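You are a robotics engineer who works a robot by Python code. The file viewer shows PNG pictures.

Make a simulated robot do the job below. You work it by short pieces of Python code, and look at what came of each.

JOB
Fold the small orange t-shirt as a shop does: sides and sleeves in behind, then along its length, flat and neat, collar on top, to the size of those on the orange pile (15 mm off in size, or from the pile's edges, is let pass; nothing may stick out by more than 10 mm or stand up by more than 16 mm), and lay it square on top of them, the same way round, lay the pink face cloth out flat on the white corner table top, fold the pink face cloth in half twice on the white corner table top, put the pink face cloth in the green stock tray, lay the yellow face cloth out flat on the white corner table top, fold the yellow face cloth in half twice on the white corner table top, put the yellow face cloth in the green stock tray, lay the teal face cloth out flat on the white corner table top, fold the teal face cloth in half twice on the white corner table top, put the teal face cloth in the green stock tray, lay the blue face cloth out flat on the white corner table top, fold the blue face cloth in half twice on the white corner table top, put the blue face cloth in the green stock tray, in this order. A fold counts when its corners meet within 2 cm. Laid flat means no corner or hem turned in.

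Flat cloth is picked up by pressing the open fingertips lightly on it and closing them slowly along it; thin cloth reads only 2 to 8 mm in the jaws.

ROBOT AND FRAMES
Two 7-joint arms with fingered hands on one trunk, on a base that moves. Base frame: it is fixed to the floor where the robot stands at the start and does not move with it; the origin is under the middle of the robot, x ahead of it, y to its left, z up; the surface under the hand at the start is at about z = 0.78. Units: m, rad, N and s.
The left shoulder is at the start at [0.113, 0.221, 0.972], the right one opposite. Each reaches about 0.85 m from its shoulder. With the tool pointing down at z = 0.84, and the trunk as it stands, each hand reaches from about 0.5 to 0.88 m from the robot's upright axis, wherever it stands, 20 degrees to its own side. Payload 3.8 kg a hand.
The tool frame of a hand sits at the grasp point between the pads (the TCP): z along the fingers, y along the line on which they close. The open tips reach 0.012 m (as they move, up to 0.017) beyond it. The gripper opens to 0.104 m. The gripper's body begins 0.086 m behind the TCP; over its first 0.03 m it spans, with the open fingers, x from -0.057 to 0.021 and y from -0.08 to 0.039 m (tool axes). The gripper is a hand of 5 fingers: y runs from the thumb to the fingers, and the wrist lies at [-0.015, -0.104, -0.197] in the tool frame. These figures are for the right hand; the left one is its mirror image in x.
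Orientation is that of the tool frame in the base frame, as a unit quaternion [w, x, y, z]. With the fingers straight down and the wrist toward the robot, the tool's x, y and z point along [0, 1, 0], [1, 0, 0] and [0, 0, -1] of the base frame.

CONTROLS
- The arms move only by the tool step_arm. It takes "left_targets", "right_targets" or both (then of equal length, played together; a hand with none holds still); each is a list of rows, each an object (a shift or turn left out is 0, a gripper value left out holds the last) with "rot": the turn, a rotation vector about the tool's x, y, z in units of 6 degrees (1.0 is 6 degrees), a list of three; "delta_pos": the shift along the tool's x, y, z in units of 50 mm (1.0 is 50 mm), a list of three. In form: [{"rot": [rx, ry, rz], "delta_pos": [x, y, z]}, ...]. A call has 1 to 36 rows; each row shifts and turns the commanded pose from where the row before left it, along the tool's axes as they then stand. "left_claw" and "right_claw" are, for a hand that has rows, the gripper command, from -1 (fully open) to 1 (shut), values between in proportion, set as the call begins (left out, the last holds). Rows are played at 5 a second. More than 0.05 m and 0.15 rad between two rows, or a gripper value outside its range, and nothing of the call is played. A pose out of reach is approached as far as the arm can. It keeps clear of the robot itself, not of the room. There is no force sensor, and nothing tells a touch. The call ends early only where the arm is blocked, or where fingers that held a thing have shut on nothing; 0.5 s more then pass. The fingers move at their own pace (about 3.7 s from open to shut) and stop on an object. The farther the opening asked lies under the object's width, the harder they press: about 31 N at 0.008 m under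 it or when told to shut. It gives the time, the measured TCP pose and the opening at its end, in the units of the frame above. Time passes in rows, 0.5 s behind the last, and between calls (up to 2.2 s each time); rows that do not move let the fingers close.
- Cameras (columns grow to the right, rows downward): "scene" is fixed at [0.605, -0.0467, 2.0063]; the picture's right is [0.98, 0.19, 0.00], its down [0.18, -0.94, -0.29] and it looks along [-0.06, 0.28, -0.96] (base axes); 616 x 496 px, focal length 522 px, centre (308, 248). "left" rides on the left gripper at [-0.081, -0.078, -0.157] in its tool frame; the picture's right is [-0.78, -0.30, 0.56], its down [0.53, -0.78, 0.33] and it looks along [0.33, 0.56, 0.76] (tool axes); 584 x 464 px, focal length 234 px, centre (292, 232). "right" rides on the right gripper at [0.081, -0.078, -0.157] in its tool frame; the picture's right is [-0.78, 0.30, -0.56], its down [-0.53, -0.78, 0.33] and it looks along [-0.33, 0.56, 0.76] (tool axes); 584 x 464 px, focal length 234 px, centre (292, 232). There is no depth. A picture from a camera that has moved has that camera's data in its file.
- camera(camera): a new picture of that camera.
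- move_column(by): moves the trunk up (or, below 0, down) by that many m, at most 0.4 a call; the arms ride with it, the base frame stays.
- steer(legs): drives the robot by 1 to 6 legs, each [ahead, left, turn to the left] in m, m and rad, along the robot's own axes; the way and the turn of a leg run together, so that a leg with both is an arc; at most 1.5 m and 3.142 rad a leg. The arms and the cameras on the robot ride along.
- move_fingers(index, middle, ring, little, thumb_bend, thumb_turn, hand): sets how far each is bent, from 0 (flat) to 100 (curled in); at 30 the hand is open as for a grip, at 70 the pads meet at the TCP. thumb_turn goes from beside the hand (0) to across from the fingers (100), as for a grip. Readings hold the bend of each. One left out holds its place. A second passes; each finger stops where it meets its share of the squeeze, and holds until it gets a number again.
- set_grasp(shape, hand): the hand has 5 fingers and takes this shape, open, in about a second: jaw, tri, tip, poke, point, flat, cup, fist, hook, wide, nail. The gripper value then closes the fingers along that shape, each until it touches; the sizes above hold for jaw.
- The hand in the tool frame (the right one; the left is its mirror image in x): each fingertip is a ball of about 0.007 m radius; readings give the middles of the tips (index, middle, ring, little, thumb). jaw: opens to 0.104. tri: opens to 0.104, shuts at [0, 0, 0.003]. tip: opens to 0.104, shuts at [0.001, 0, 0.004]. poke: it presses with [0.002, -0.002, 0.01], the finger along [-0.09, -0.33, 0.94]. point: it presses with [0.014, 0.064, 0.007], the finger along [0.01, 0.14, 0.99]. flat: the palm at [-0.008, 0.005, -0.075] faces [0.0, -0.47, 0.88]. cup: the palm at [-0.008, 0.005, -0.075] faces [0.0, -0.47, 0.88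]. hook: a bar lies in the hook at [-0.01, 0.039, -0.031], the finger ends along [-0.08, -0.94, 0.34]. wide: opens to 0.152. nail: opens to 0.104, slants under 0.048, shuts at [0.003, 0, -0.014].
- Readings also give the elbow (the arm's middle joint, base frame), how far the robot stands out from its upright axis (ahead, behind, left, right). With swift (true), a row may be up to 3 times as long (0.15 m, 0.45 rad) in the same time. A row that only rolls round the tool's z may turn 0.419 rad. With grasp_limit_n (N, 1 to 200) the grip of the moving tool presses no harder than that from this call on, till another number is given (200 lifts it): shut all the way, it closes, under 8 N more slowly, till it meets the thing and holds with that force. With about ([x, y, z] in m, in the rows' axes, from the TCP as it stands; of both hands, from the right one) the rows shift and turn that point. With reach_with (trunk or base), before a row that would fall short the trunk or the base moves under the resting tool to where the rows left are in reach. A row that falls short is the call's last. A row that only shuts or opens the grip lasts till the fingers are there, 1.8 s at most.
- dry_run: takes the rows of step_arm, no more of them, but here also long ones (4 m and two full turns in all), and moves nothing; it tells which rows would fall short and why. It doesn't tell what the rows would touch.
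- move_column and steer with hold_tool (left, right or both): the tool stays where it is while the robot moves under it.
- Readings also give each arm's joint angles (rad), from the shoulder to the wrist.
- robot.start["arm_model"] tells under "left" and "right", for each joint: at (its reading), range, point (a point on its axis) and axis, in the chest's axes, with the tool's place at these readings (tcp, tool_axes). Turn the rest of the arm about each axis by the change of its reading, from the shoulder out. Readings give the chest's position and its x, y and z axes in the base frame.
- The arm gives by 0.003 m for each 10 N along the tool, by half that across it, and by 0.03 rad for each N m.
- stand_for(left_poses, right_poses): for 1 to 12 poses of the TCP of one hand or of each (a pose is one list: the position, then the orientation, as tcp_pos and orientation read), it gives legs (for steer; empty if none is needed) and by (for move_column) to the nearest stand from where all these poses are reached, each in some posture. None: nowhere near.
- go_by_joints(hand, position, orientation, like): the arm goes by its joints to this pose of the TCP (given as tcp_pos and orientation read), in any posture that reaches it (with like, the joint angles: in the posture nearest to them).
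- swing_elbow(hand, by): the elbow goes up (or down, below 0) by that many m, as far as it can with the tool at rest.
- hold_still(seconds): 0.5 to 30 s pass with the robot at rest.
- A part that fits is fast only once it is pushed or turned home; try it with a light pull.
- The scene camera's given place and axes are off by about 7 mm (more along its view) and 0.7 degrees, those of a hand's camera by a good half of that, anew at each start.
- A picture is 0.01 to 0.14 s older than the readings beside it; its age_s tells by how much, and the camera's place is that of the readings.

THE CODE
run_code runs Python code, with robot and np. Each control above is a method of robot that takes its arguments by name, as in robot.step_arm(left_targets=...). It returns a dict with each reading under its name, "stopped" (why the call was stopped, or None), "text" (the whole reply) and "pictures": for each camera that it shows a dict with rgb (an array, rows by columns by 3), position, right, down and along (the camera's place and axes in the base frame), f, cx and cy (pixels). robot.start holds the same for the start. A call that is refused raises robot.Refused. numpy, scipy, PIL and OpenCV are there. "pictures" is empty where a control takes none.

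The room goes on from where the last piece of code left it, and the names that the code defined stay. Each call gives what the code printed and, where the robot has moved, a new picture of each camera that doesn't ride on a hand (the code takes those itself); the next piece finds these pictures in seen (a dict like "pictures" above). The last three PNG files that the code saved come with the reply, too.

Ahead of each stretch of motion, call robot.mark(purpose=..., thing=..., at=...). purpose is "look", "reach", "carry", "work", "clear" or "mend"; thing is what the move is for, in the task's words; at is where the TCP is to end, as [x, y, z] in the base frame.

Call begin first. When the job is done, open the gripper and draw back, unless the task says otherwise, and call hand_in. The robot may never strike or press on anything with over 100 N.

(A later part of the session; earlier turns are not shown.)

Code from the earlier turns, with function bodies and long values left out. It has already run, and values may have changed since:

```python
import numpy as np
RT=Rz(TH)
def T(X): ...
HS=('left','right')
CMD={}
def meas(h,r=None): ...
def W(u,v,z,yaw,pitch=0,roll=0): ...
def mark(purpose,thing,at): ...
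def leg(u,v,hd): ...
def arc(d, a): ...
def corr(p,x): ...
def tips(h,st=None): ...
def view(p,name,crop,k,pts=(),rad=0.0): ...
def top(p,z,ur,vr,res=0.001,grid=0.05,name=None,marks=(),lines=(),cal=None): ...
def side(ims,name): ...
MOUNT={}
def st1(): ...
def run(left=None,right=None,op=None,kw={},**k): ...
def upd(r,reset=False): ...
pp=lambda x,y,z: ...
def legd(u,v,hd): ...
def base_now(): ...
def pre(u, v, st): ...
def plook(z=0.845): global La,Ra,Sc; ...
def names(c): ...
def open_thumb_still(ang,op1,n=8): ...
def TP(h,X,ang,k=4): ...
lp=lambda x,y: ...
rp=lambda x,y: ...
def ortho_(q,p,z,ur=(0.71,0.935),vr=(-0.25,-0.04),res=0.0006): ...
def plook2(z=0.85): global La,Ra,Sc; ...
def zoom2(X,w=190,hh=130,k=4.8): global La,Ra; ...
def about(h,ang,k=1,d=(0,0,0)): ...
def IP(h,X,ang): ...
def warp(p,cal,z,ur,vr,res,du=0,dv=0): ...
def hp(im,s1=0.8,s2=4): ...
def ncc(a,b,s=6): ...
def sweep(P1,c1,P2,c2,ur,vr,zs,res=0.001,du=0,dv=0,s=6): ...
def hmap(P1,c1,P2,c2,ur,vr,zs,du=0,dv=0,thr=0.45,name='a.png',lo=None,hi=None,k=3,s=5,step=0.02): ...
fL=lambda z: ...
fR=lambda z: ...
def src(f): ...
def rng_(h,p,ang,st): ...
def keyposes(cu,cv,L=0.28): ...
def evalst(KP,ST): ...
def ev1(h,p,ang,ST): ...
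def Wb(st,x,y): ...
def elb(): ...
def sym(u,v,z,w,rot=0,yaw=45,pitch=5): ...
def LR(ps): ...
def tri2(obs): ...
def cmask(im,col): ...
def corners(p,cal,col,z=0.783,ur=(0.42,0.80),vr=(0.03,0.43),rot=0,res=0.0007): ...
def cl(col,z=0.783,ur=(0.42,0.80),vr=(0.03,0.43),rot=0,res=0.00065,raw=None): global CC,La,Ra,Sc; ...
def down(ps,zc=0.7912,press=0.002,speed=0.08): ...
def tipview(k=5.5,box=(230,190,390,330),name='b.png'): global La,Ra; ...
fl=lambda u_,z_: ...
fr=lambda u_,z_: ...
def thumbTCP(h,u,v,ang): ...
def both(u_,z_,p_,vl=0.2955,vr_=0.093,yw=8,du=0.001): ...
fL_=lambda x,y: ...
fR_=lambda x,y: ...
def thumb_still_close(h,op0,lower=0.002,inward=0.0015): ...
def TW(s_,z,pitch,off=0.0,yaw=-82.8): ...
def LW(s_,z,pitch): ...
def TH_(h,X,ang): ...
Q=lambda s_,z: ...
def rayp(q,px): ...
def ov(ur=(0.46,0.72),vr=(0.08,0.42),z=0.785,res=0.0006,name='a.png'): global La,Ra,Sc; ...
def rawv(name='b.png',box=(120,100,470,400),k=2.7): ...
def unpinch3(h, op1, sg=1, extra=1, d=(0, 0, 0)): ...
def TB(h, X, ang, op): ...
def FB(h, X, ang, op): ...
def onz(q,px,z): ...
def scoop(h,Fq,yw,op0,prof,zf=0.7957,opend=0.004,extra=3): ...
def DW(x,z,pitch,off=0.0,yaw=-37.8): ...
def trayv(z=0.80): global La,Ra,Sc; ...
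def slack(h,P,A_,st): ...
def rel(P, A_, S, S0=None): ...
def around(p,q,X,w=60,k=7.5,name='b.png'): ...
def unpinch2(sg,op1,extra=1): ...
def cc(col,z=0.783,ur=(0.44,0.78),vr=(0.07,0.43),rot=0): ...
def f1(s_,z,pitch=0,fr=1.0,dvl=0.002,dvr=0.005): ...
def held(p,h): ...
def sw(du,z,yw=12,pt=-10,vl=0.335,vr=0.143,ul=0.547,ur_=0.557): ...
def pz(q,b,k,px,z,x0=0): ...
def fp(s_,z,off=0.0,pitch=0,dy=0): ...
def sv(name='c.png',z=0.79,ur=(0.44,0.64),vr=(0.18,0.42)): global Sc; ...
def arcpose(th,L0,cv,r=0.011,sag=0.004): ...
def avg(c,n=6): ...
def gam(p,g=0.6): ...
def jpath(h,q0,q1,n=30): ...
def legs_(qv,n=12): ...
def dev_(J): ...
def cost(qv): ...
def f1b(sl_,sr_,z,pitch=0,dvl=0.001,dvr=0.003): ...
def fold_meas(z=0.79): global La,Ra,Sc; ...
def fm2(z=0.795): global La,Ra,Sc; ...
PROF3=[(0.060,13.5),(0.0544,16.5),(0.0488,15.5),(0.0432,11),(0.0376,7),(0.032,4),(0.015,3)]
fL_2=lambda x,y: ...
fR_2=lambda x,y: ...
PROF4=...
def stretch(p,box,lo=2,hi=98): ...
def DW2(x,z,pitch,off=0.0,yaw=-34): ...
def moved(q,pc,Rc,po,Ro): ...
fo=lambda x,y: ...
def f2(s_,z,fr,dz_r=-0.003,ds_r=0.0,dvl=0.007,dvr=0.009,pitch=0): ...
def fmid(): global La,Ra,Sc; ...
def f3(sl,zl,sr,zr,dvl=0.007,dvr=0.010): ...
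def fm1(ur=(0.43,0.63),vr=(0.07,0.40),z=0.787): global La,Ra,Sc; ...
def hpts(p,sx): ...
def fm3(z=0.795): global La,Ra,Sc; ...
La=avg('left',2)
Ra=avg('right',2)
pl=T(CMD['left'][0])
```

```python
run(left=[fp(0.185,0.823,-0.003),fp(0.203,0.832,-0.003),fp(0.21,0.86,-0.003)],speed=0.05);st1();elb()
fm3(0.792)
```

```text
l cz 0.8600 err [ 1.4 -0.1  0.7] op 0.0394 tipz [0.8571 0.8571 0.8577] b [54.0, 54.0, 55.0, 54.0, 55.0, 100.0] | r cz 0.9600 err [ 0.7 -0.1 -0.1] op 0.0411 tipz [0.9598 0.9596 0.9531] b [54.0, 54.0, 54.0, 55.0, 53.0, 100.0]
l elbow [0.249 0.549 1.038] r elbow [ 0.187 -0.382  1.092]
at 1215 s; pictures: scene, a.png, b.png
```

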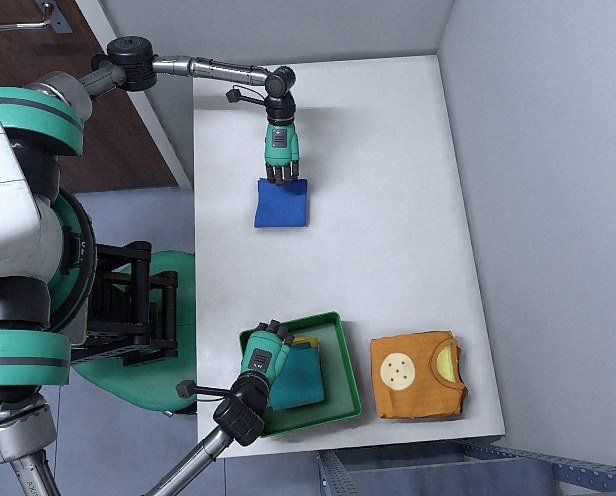

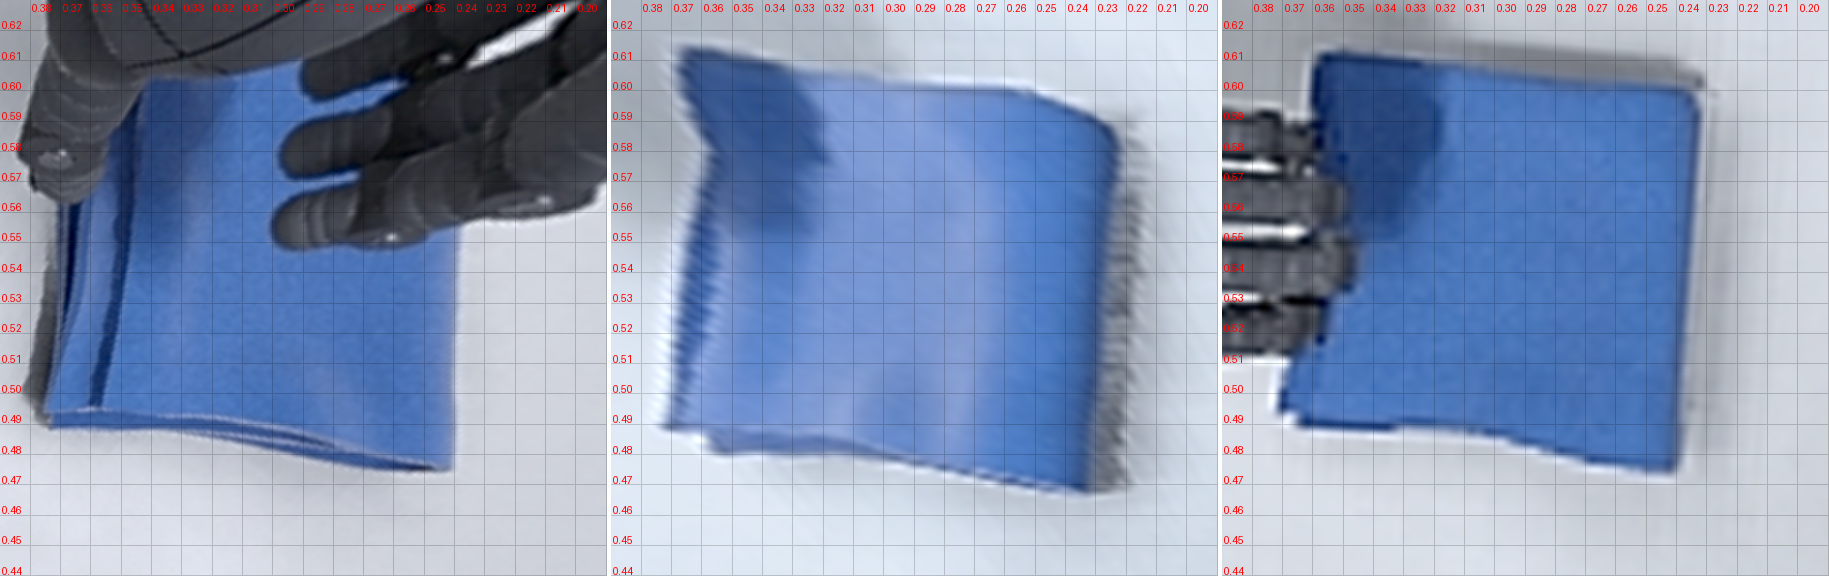

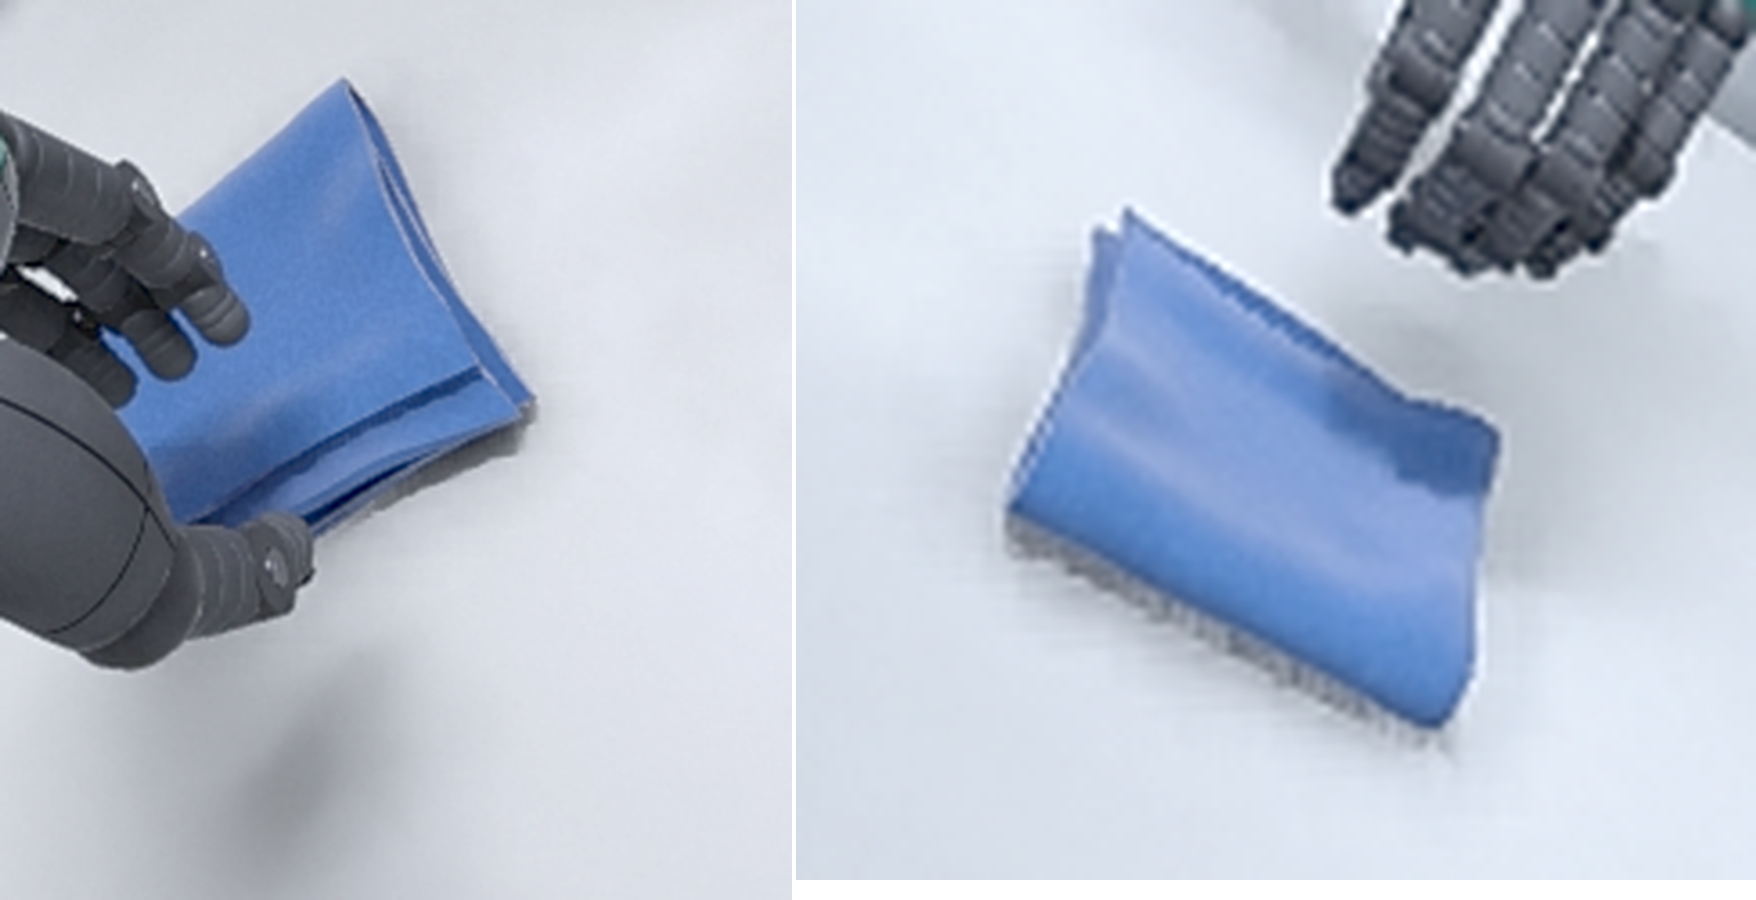

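```python
hv=FB('left',(0.522,0.331,0.832),(-45,-1,0),0.05);print(T(hv[0]))
mark('reach','blue face cloth',hv)
run(left=[W(0.52,0.365,0.858,-70,0,0),hv],op={'left':0.05},speed=0.1);st1();elb()
Sc=avg('scene',4);La=avg('left',5);Ra=avg('right',3)
view(gam(La,0.55),'b.png',(260,220,400,330),10)
ur=(0.46,0.53);vr=(0.32,0.39)
side([top(gam(La,0.6),0.783,ur,vr,res=0.0001,grid=0.005,cal=MOUNT['left']),top(gam(La,0.6),0.793,ur,vr,res=0.0001,grid=0.005,cal=MOUNT['left'])],'a.png')
print(T(corr(La,MOUNT['left'])['position']))
```

```text
[0.49681675 0.35250387 0.83711294]
l cz 0.8371 err [1.6 0.  0.7] op 0.0484 tipz [0.8337 0.8331 0.8351] b [51.0, 51.0, 51.0, 50.0, 52.0, 100.0] | r cz 0.9600 err [0.6 0.1 0. ] op 0.0411 tipz [0.9599 0.9597 0.9532] b [54.0, 54.0, 54.0, 55.0, 53.0, 100.0]
l elbow [0.158 0.604 1.079] r elbow [ 0.187 -0.382  1.092]
[0.38687691 0.35302499 0.99521216]
at 1217 s; pictures: scene, b.png, a.png
```

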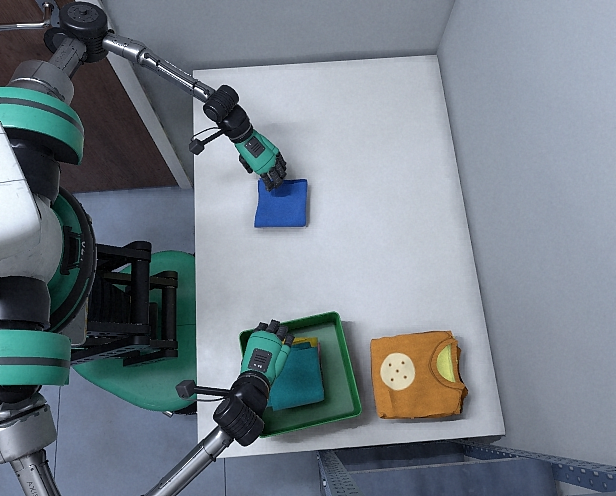

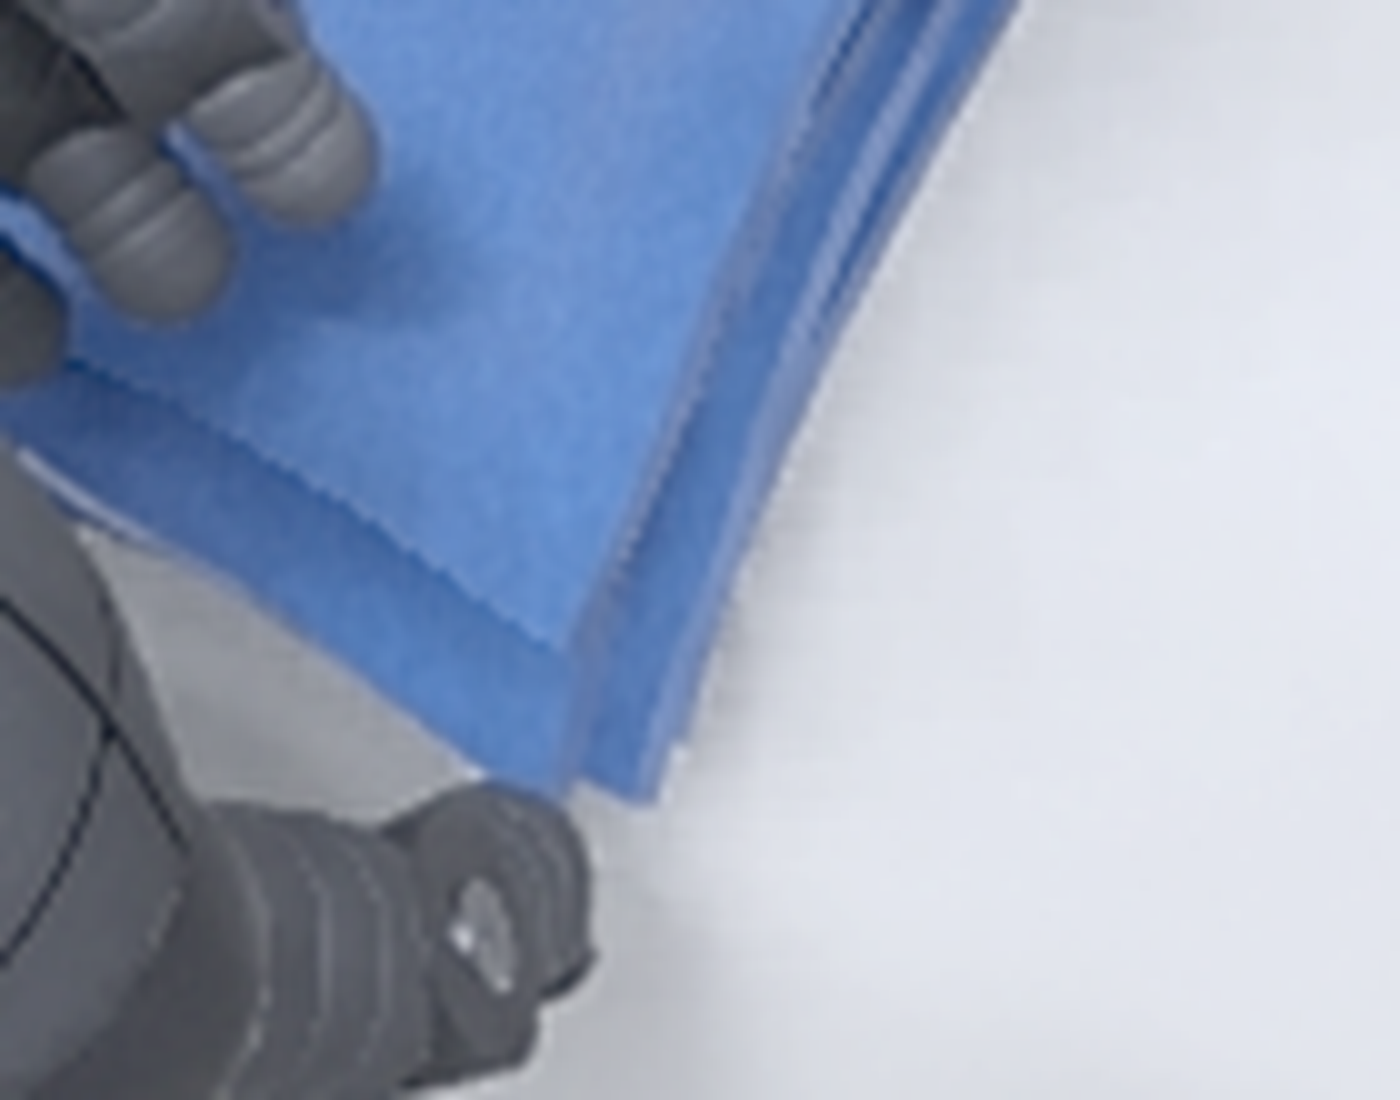

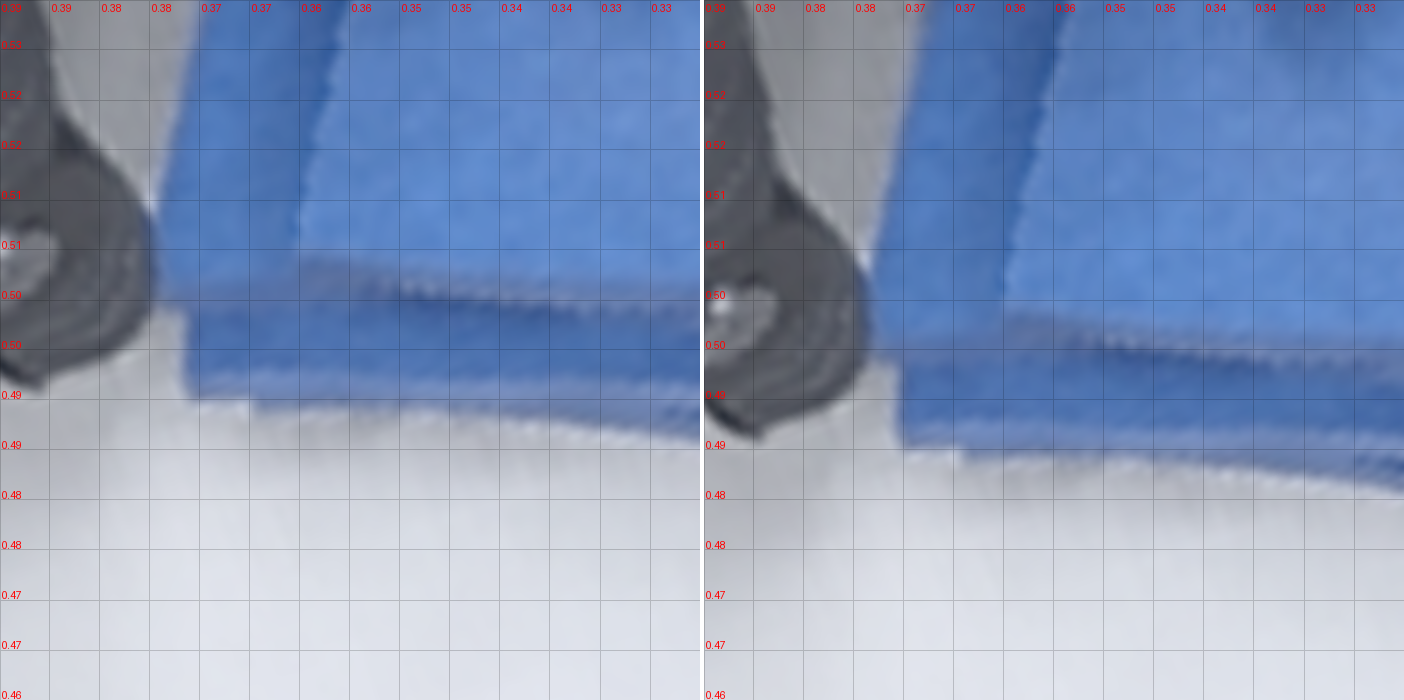

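```python
ERR={h:meas(h)[0]-CMD[h][0] for h in HS}
g=FB('left',(0.5225,0.3285,0.7948),(-49,-1,0),0.05)
mark('reach','blue face cloth',g)
run(left=[FB('left',(0.5225,0.3285,0.81),(-49,-1,0),0.05),g],speed=0.06);st1();elb()
ps=[FB('left',(0.516,0.319,0.7948),(-39,-1,0),0.05),FB('left',(0.505,0.297,0.7948),(-29,-1,0),0.05),FB('left',(0.496,0.275,0.7948),(-21,-1,0),0.05)]
mark('carry','blue face cloth',ps[-1])
run(left=ps,speed=0.04);st1();elb()
Sc=avg('scene',3);La=avg('left',2);Ra=avg('right',2)
ur=(0.41,0.65);vr=(0.15,0.39)
side([top(gam(La,0.7),0.79,ur,vr,res=0.0004,grid=0.01,cal=MOUNT['left']),top(gam(Ra,0.7),0.79,ur,vr,res=0.0004,grid=0.01,cal=MOUNT['right']),top(gam(Sc,0.7),0.79,ur,vr,res=0.0004,grid=0.01)],'a.png')
view(gam(La,0.55),'b.png',(240,200,400,350),7)
```

```text
l cz 0.7992 err [ 1.5 -0.7  1.7] op 0.0483 tipz [0.7968 0.7956 0.7982] b [51.0, 51.0, 51.0, 50.0, 52.0, 100.0] | r cz 0.9600 err [ 0.2 -0.1  0.1] op 0.0411 tipz [0.96   0.9598 0.9533] b [54.0, 54.0, 54.0, 55.0, 53.0, 100.0]
l elbow [0.162 0.596 1.058] r elbow [ 0.187 -0.382  1.093]
l cz 0.7992 err [1.8 0.4 1.5] op 0.0496 tipz [0.7956 0.7969 0.7979] b [51.0, 51.0, 51.0, 50.0, 51.0, 100.0] | r cz 0.9600 err [ 0.5 -0.   0. ] op 0.0411 tipz [0.9599 0.9597 0.9532] b [54.0, 54.0, 54.0, 55.0, 53.0, 100.0]
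l elbow [0.154 0.579 1.019] r elbow [ 0.187 -0.382  1.092]
at 1220 s; pictures: scene, a.png, b.png
```

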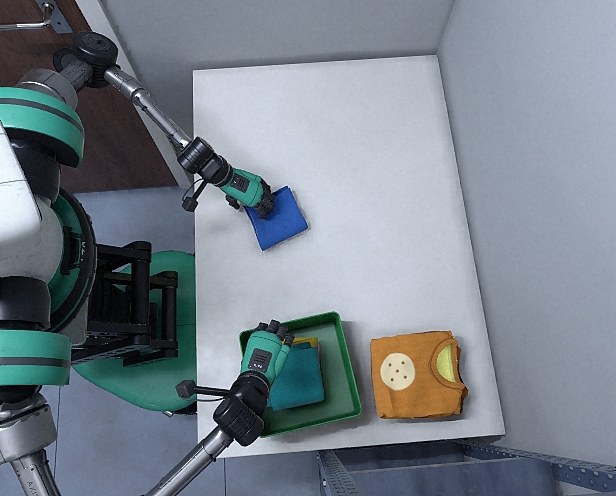

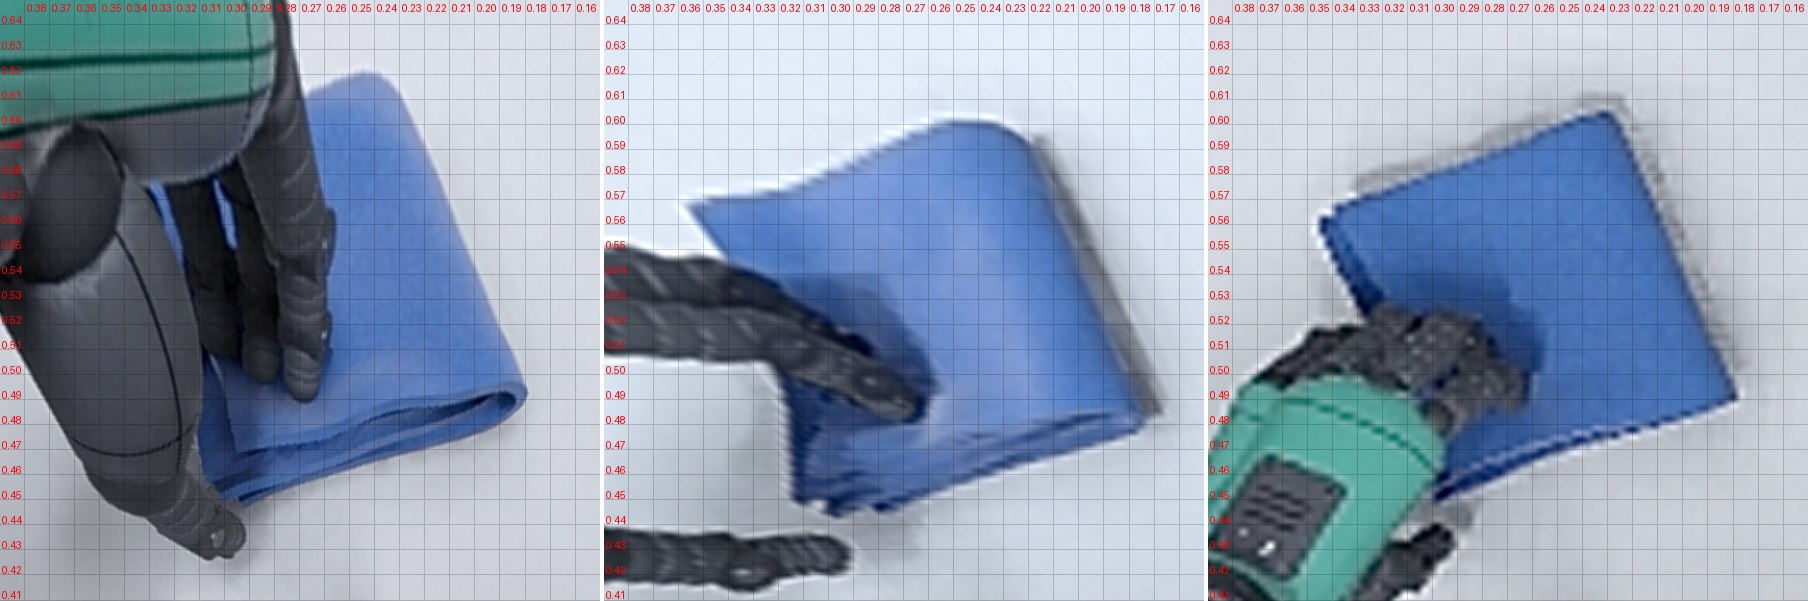

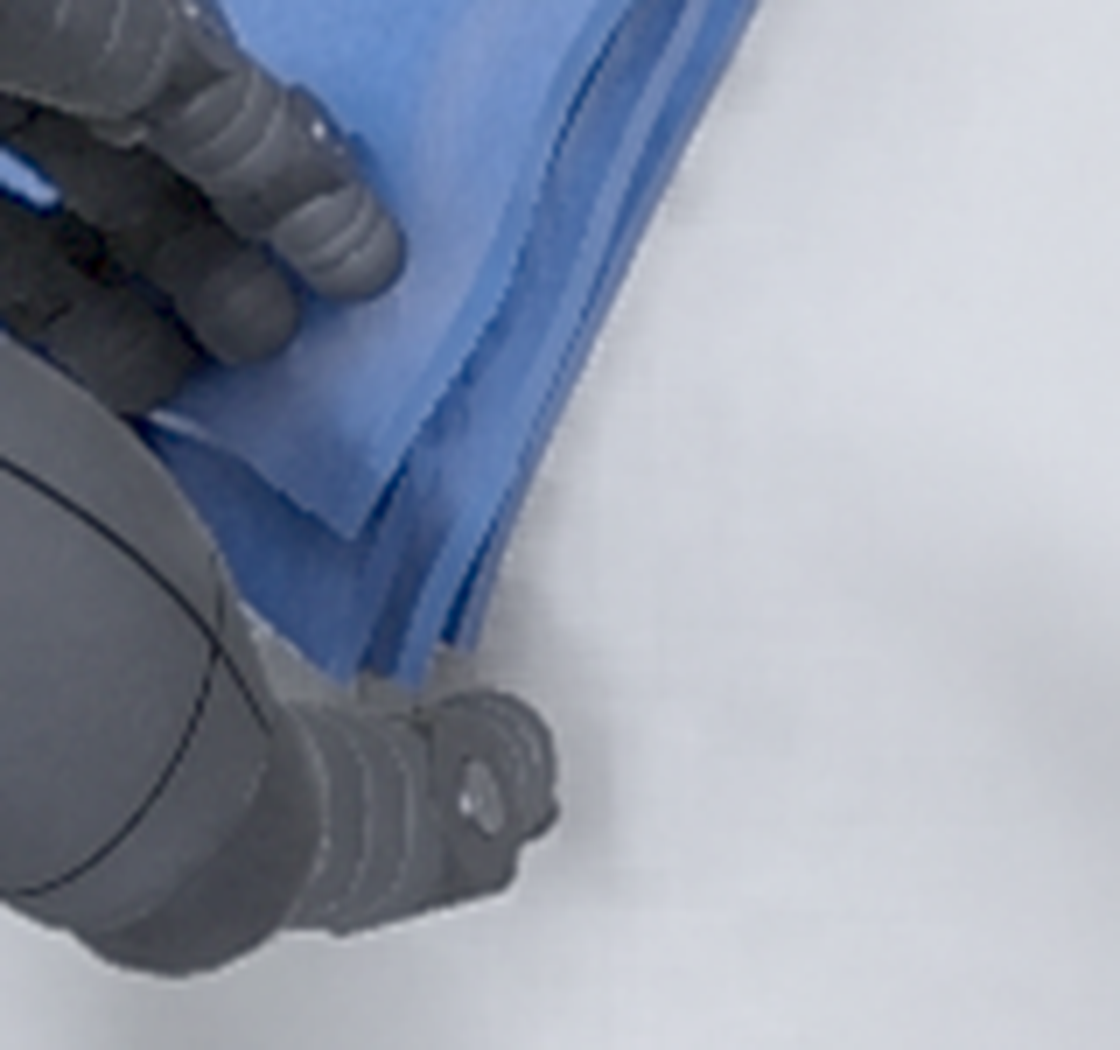

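```python
d,a=leg(-0.105,0.065,0);print(d,a)
mark('carry','blue face cloth',FB('left',(0.334,0.228,0.7948),(-21,-1,0),0.05))
upd(robot.steer(legs=[arc(d,a)]),True)
ERR={h:np.zeros(3) for h in HS}
print(base_now());st1();elb()
print((tips('left')@RT).round(4).tolist(),T(CMD['left'][0]))
Sc=avg('scene',3);La=avg('left',2);Ra=avg('right',2)
ur=(0.24,0.48);vr=(0.10,0.34)
side([top(gam(La,0.7),0.785,ur,vr,res=0.0004,grid=0.01,cal=MOUNT['left']),top(gam(Ra,0.7),0.785,ur,vr,res=0.0004,grid=0.01,cal=MOUNT['right']),top(gam(Sc,0.7),0.785,ur,vr,res=0.0004,grid=0.01)],'a.png')
side([view(gam(La,0.55),'b.png',(240,200,400,350),6),view(gam(Ra,0.55),'b.png',(170,100,290,200),9)],'b.png')
print(PROF4,PROF3)
```

```text
[-0.16047579 -0.04709544  0.        ] 0.004526034059121109
(np.float64(-0.10523049157988637), np.float64(0.05948507074767132), np.float64(-0.25932264952010087))
l cz 0.8002 err [0. 0. 0.] op 0.0495 tipz [0.7961 0.7963 0.7975] b [51.0, 51.0, 51.0, 50.0, 51.0, 100.0] | r cz 0.9599 err [0. 0. 0.] op 0.0411 tipz [0.9598 0.9596 0.9531] b [54.0, 54.0, 54.0, 55.0, 53.0, 100.0]
l elbow [-0.008  0.533  1.018] r elbow [ 0.026 -0.427  1.092]
[[0.3298, 0.2225, 0.7961], [0.3366, 0.2382, 0.7963], [0.3433, 0.2534, 0.7998], [0.3515, 0.2672, 0.8118], [0.2725, 0.2521, 0.7975]] [0.3032254  0.23947618 0.8002    ]
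[(0.071, 25), (0.0654, 29.5), (0.0598, 33.5), (0.0542, 37), (0.0486, 39), (0.043, 37.5), (0.0374, 30), (0.0318, 21.8), (0.0262, 14), (0.0206, 9.5), (0.015, 8)] [(0.06, 13.5), (0.0544, 16.5), (0.0488, 15.5), (0.0432, 11), (0.0376, 7), (0.032, 4), (0.015, 3)]
at 1227 s; pictures: scene, a.png
```

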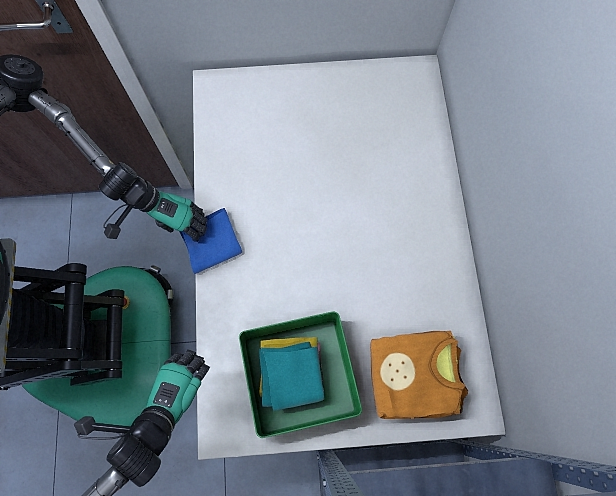

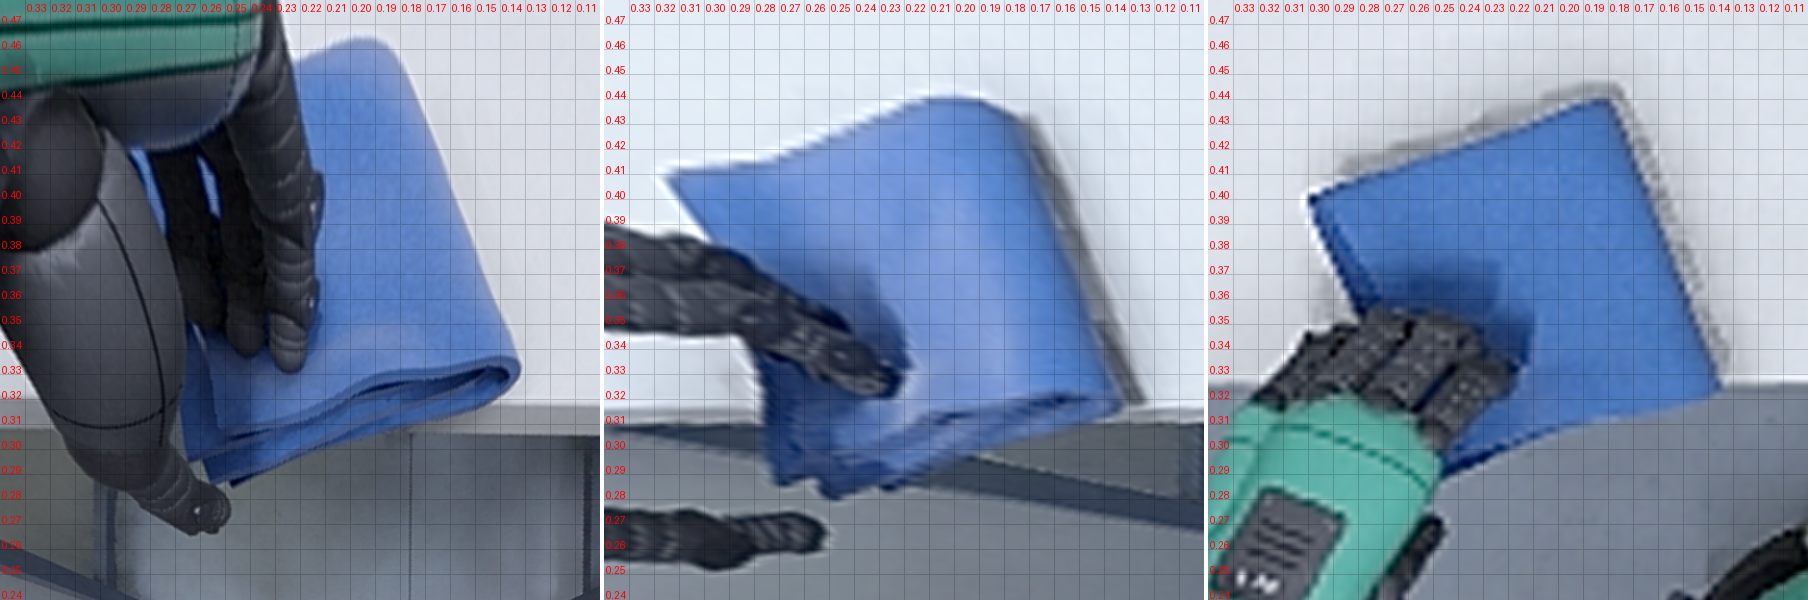

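```python
st1();elb()
tp=tips('left')@RT;Fq=((tp[0]+tp[1])/2)[:2];print(Fq)
Rm=CMD['left'][1];yv=Rm[:,1]@RT;yw=float(np.degrees(np.arctan2(yv[1],yv[0])));print(yw)
ps=[FB('left',(Fq[0],Fq[1],0.7957),(yw,p_,0),o_) for p_,o_ in((5,0.053),(12,0.056),(19,0.056),(25,0.056))]
for p_ in ps: print(T(p_[0]).round(4),T(p_[0]+p_[1]@np.array([0,-(0.028+0.0075),0.0045])).round(4))
n=int(round((0.056-0.004)/0.0056));xs=[p[0] for p in PROF4][::-1];ys=[p[1] for p in PROF4][::-1]
for i in range(n+1):
    o_=max(0.004,0.056-0.0056*(i+1));pt_=float(np.interp(o_+0.015,xs,ys));p_=FB('left',(Fq[0],Fq[1],0.7957),(yw,pt_,0),o_)
    print(round(o_,4),round(pt_,1),T(p_[0]+p_[1]@np.array([0,-(o_/2+0.0075),0.0045])).round(4))
```

```text
l cz 0.8002 err [0. 0. 0.] op 0.0495 tipz [0.7961 0.7963 0.7975] b [51.0, 51.0, 51.0, 50.0, 51.0, 100.0] | r cz 0.9599 err [0. 0. 0.] op 0.0411 tipz [0.9598 0.9596 0.9531] b [54.0, 54.0, 54.0, 55.0, 53.0, 100.0]
l elbow [-0.008  0.533  1.018] r elbow [ 0.026 -0.427  1.092]
[0.33319984 0.23036903]
-21.014588794071365
[0.3003 0.2403 0.7972] [0.2677 0.2529 0.7896]
[0.299  0.2408 0.7927] [0.2675 0.2529 0.7809]
[0.2996 0.2406 0.7884] [0.2696 0.2521 0.7726]
[0.3005 0.2403 0.7848] [0.2722 0.2511 0.7657]
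0.0504 29.5 [0.2792 0.2484 0.7635]
0.0448 33.5 [0.2858 0.2459 0.7627]
0.0392 37.0 [0.2919 0.2436 0.7631]
0.0336 39.0 [0.297  0.2416 0.7651]
0.028 37.5 [0.3005 0.2403 0.7695]
0.0224 30.0 [0.3021 0.2397 0.777 ]
0.0168 21.8 [0.3047 0.2386 0.7839]
0.0112 14.0 [0.3086 0.2372 0.7894]
0.0056 9.5 [0.3133 0.2353 0.7923]
0.004 9.1 [0.3148 0.2348 0.7927]
at 1227 s; pictures: none, as the robot has not moved
```

```python
mark('reach','blue face cloth',ps[-1])
run(left=ps,op={'left':0.056},speed=0.04);st1();elb()
print((tips('left')@RT).round(4).tolist())
La=avg('left',2);Ra=avg('right',2)
side([view(gam(La,0.55),'b.png',(240,200,400,350),6),view(gam(Ra,0.55),'b.png',(170,100,290,200),9)],'c.png')
```

```text
l cz 0.7848 err [-0.6 -0.8  1.1] op 0.0578 tipz [0.7976 0.7969 0.7684] b [47.0, 47.0, 48.0, 48.0, 48.0, 100.0] | r cz 0.9599 err [-0.4 -0.2  0.3] op 0.0411 tipz [0.9602 0.9599 0.9533] b [54.0, 54.0, 54.0, 55.0, 53.0, 100.0]
l elbow [-0.09   0.535  1.014] r elbow [ 0.026 -0.427  1.092]
[[0.3296, 0.2216, 0.7976], [0.336, 0.2373, 0.7969], [0.3399, 0.2538, 0.8011], [0.3424, 0.2691, 0.8122], [0.2706, 0.2508, 0.7684]]
at 1228 s; pictures: scene, b.png
```

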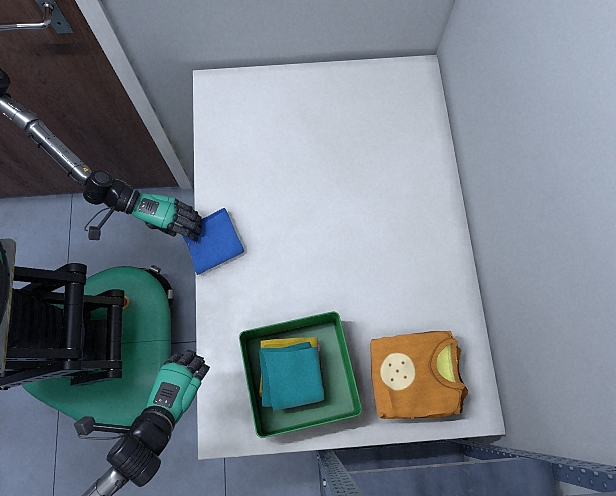

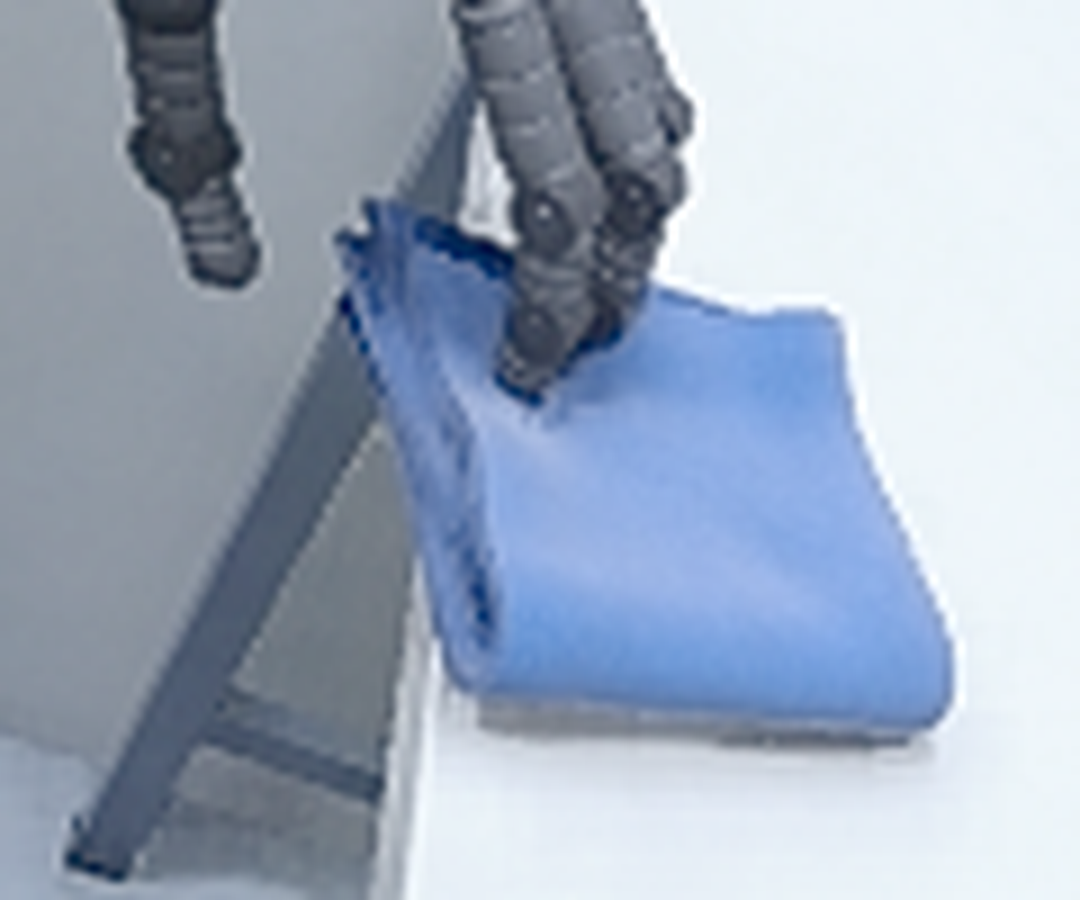

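```python
La=avg('left',3)
view(gam(La,0.55),'b.png',(230,200,400,350),7)
ur=(0.24,0.38);vr=(0.18,0.31)
side([top(gam(La,0.6),0.778,ur,vr,res=0.0002,grid=0.01,cal=MOUNT['left'],marks=[(0.2858,0.2459),(0.297,0.2416),(0.3021,0.2397)]),top(gam(Ra,0.6),0.778,ur,vr,res=0.0002,grid=0.01,cal=MOUNT['right'],marks=[(0.2858,0.2459),(0.297,0.2416),(0.3021,0.2397)])],'a.png')
```

```text
at 1228 s; pictures: b.png, a.png
```

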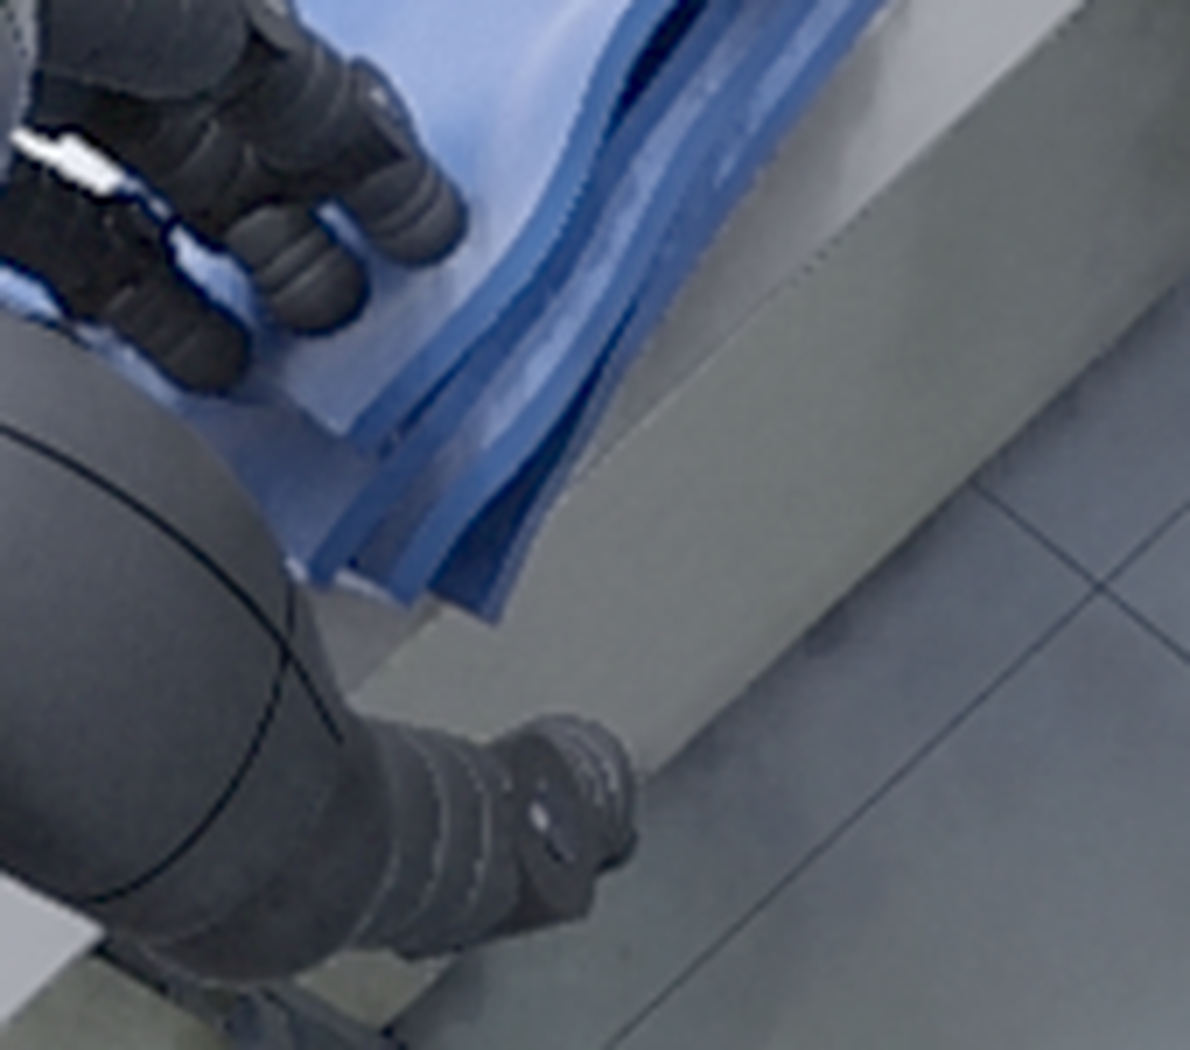

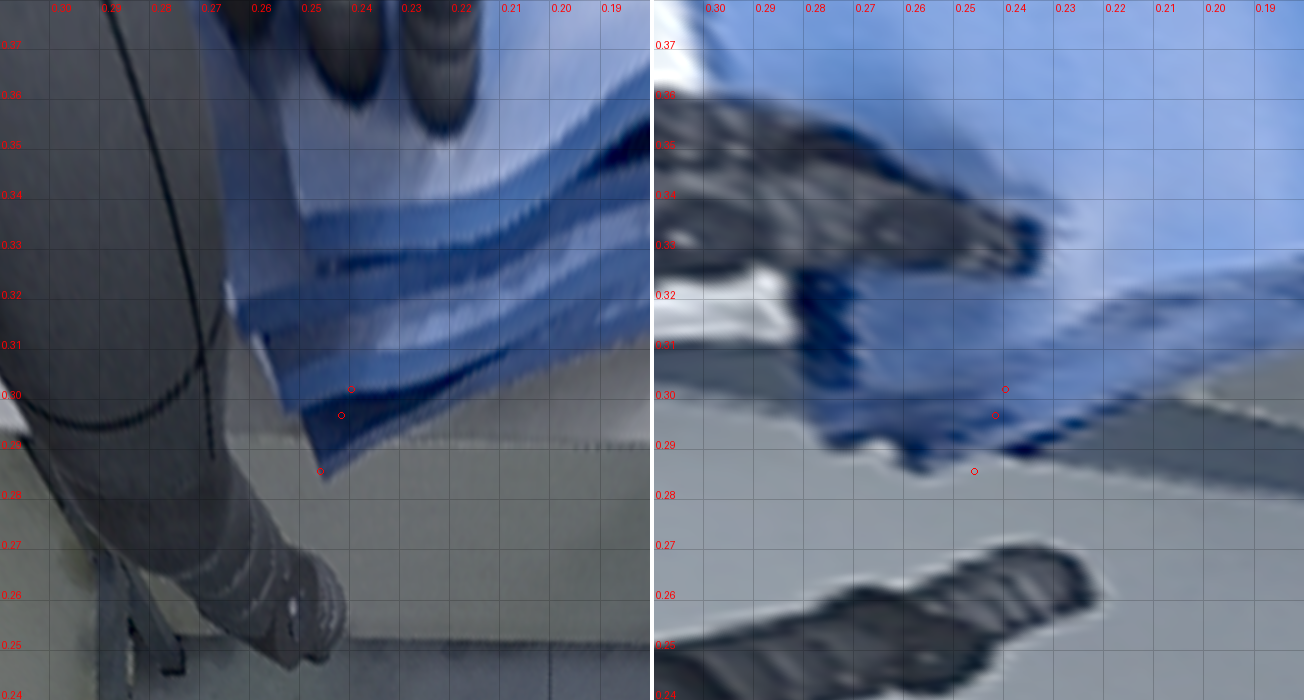

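```python
r=scoop('left',Fq,yw,0.056,PROF4);print(r.get('stopped'));st1();elb()
print((tips('left')@RT).round(4).tolist(),T(CMD['left'][0]))
La=avg('left',3);Ra=avg('right',3)
ims2=[view(gam(La,0.5),'x.png',(230,200,390,350),6),view(gam(Ra,0.55),'x.png',(170,100,290,200),9)]
side(ims2,'b.png')
```

```text
None
l cz 0.7986 err [-0.2  0.   1.5] op 0.0006 tipz [0.7962 0.7959 0.7932] b [68.0, 69.0, 71.0, 72.0, 69.0, 100.0] | r cz 0.9599 err [-0.4 -0.2  0.2] op 0.0411 tipz [0.96   0.9598 0.9533] b [54.0, 54.0, 54.0, 55.0, 53.0, 100.0]
l elbow [-0.013  0.538  1.025] r elbow [ 0.026 -0.427  1.092]
[[0.3284, 0.2232, 0.7962], [0.3351, 0.2384, 0.7959], [0.3346, 0.2572, 0.7996], [0.338, 0.2714, 0.8124], [0.3082, 0.2377, 0.7932]] [0.32288379 0.23165388 0.79864589]
at 1231 s; pictures: scene, x.png
```

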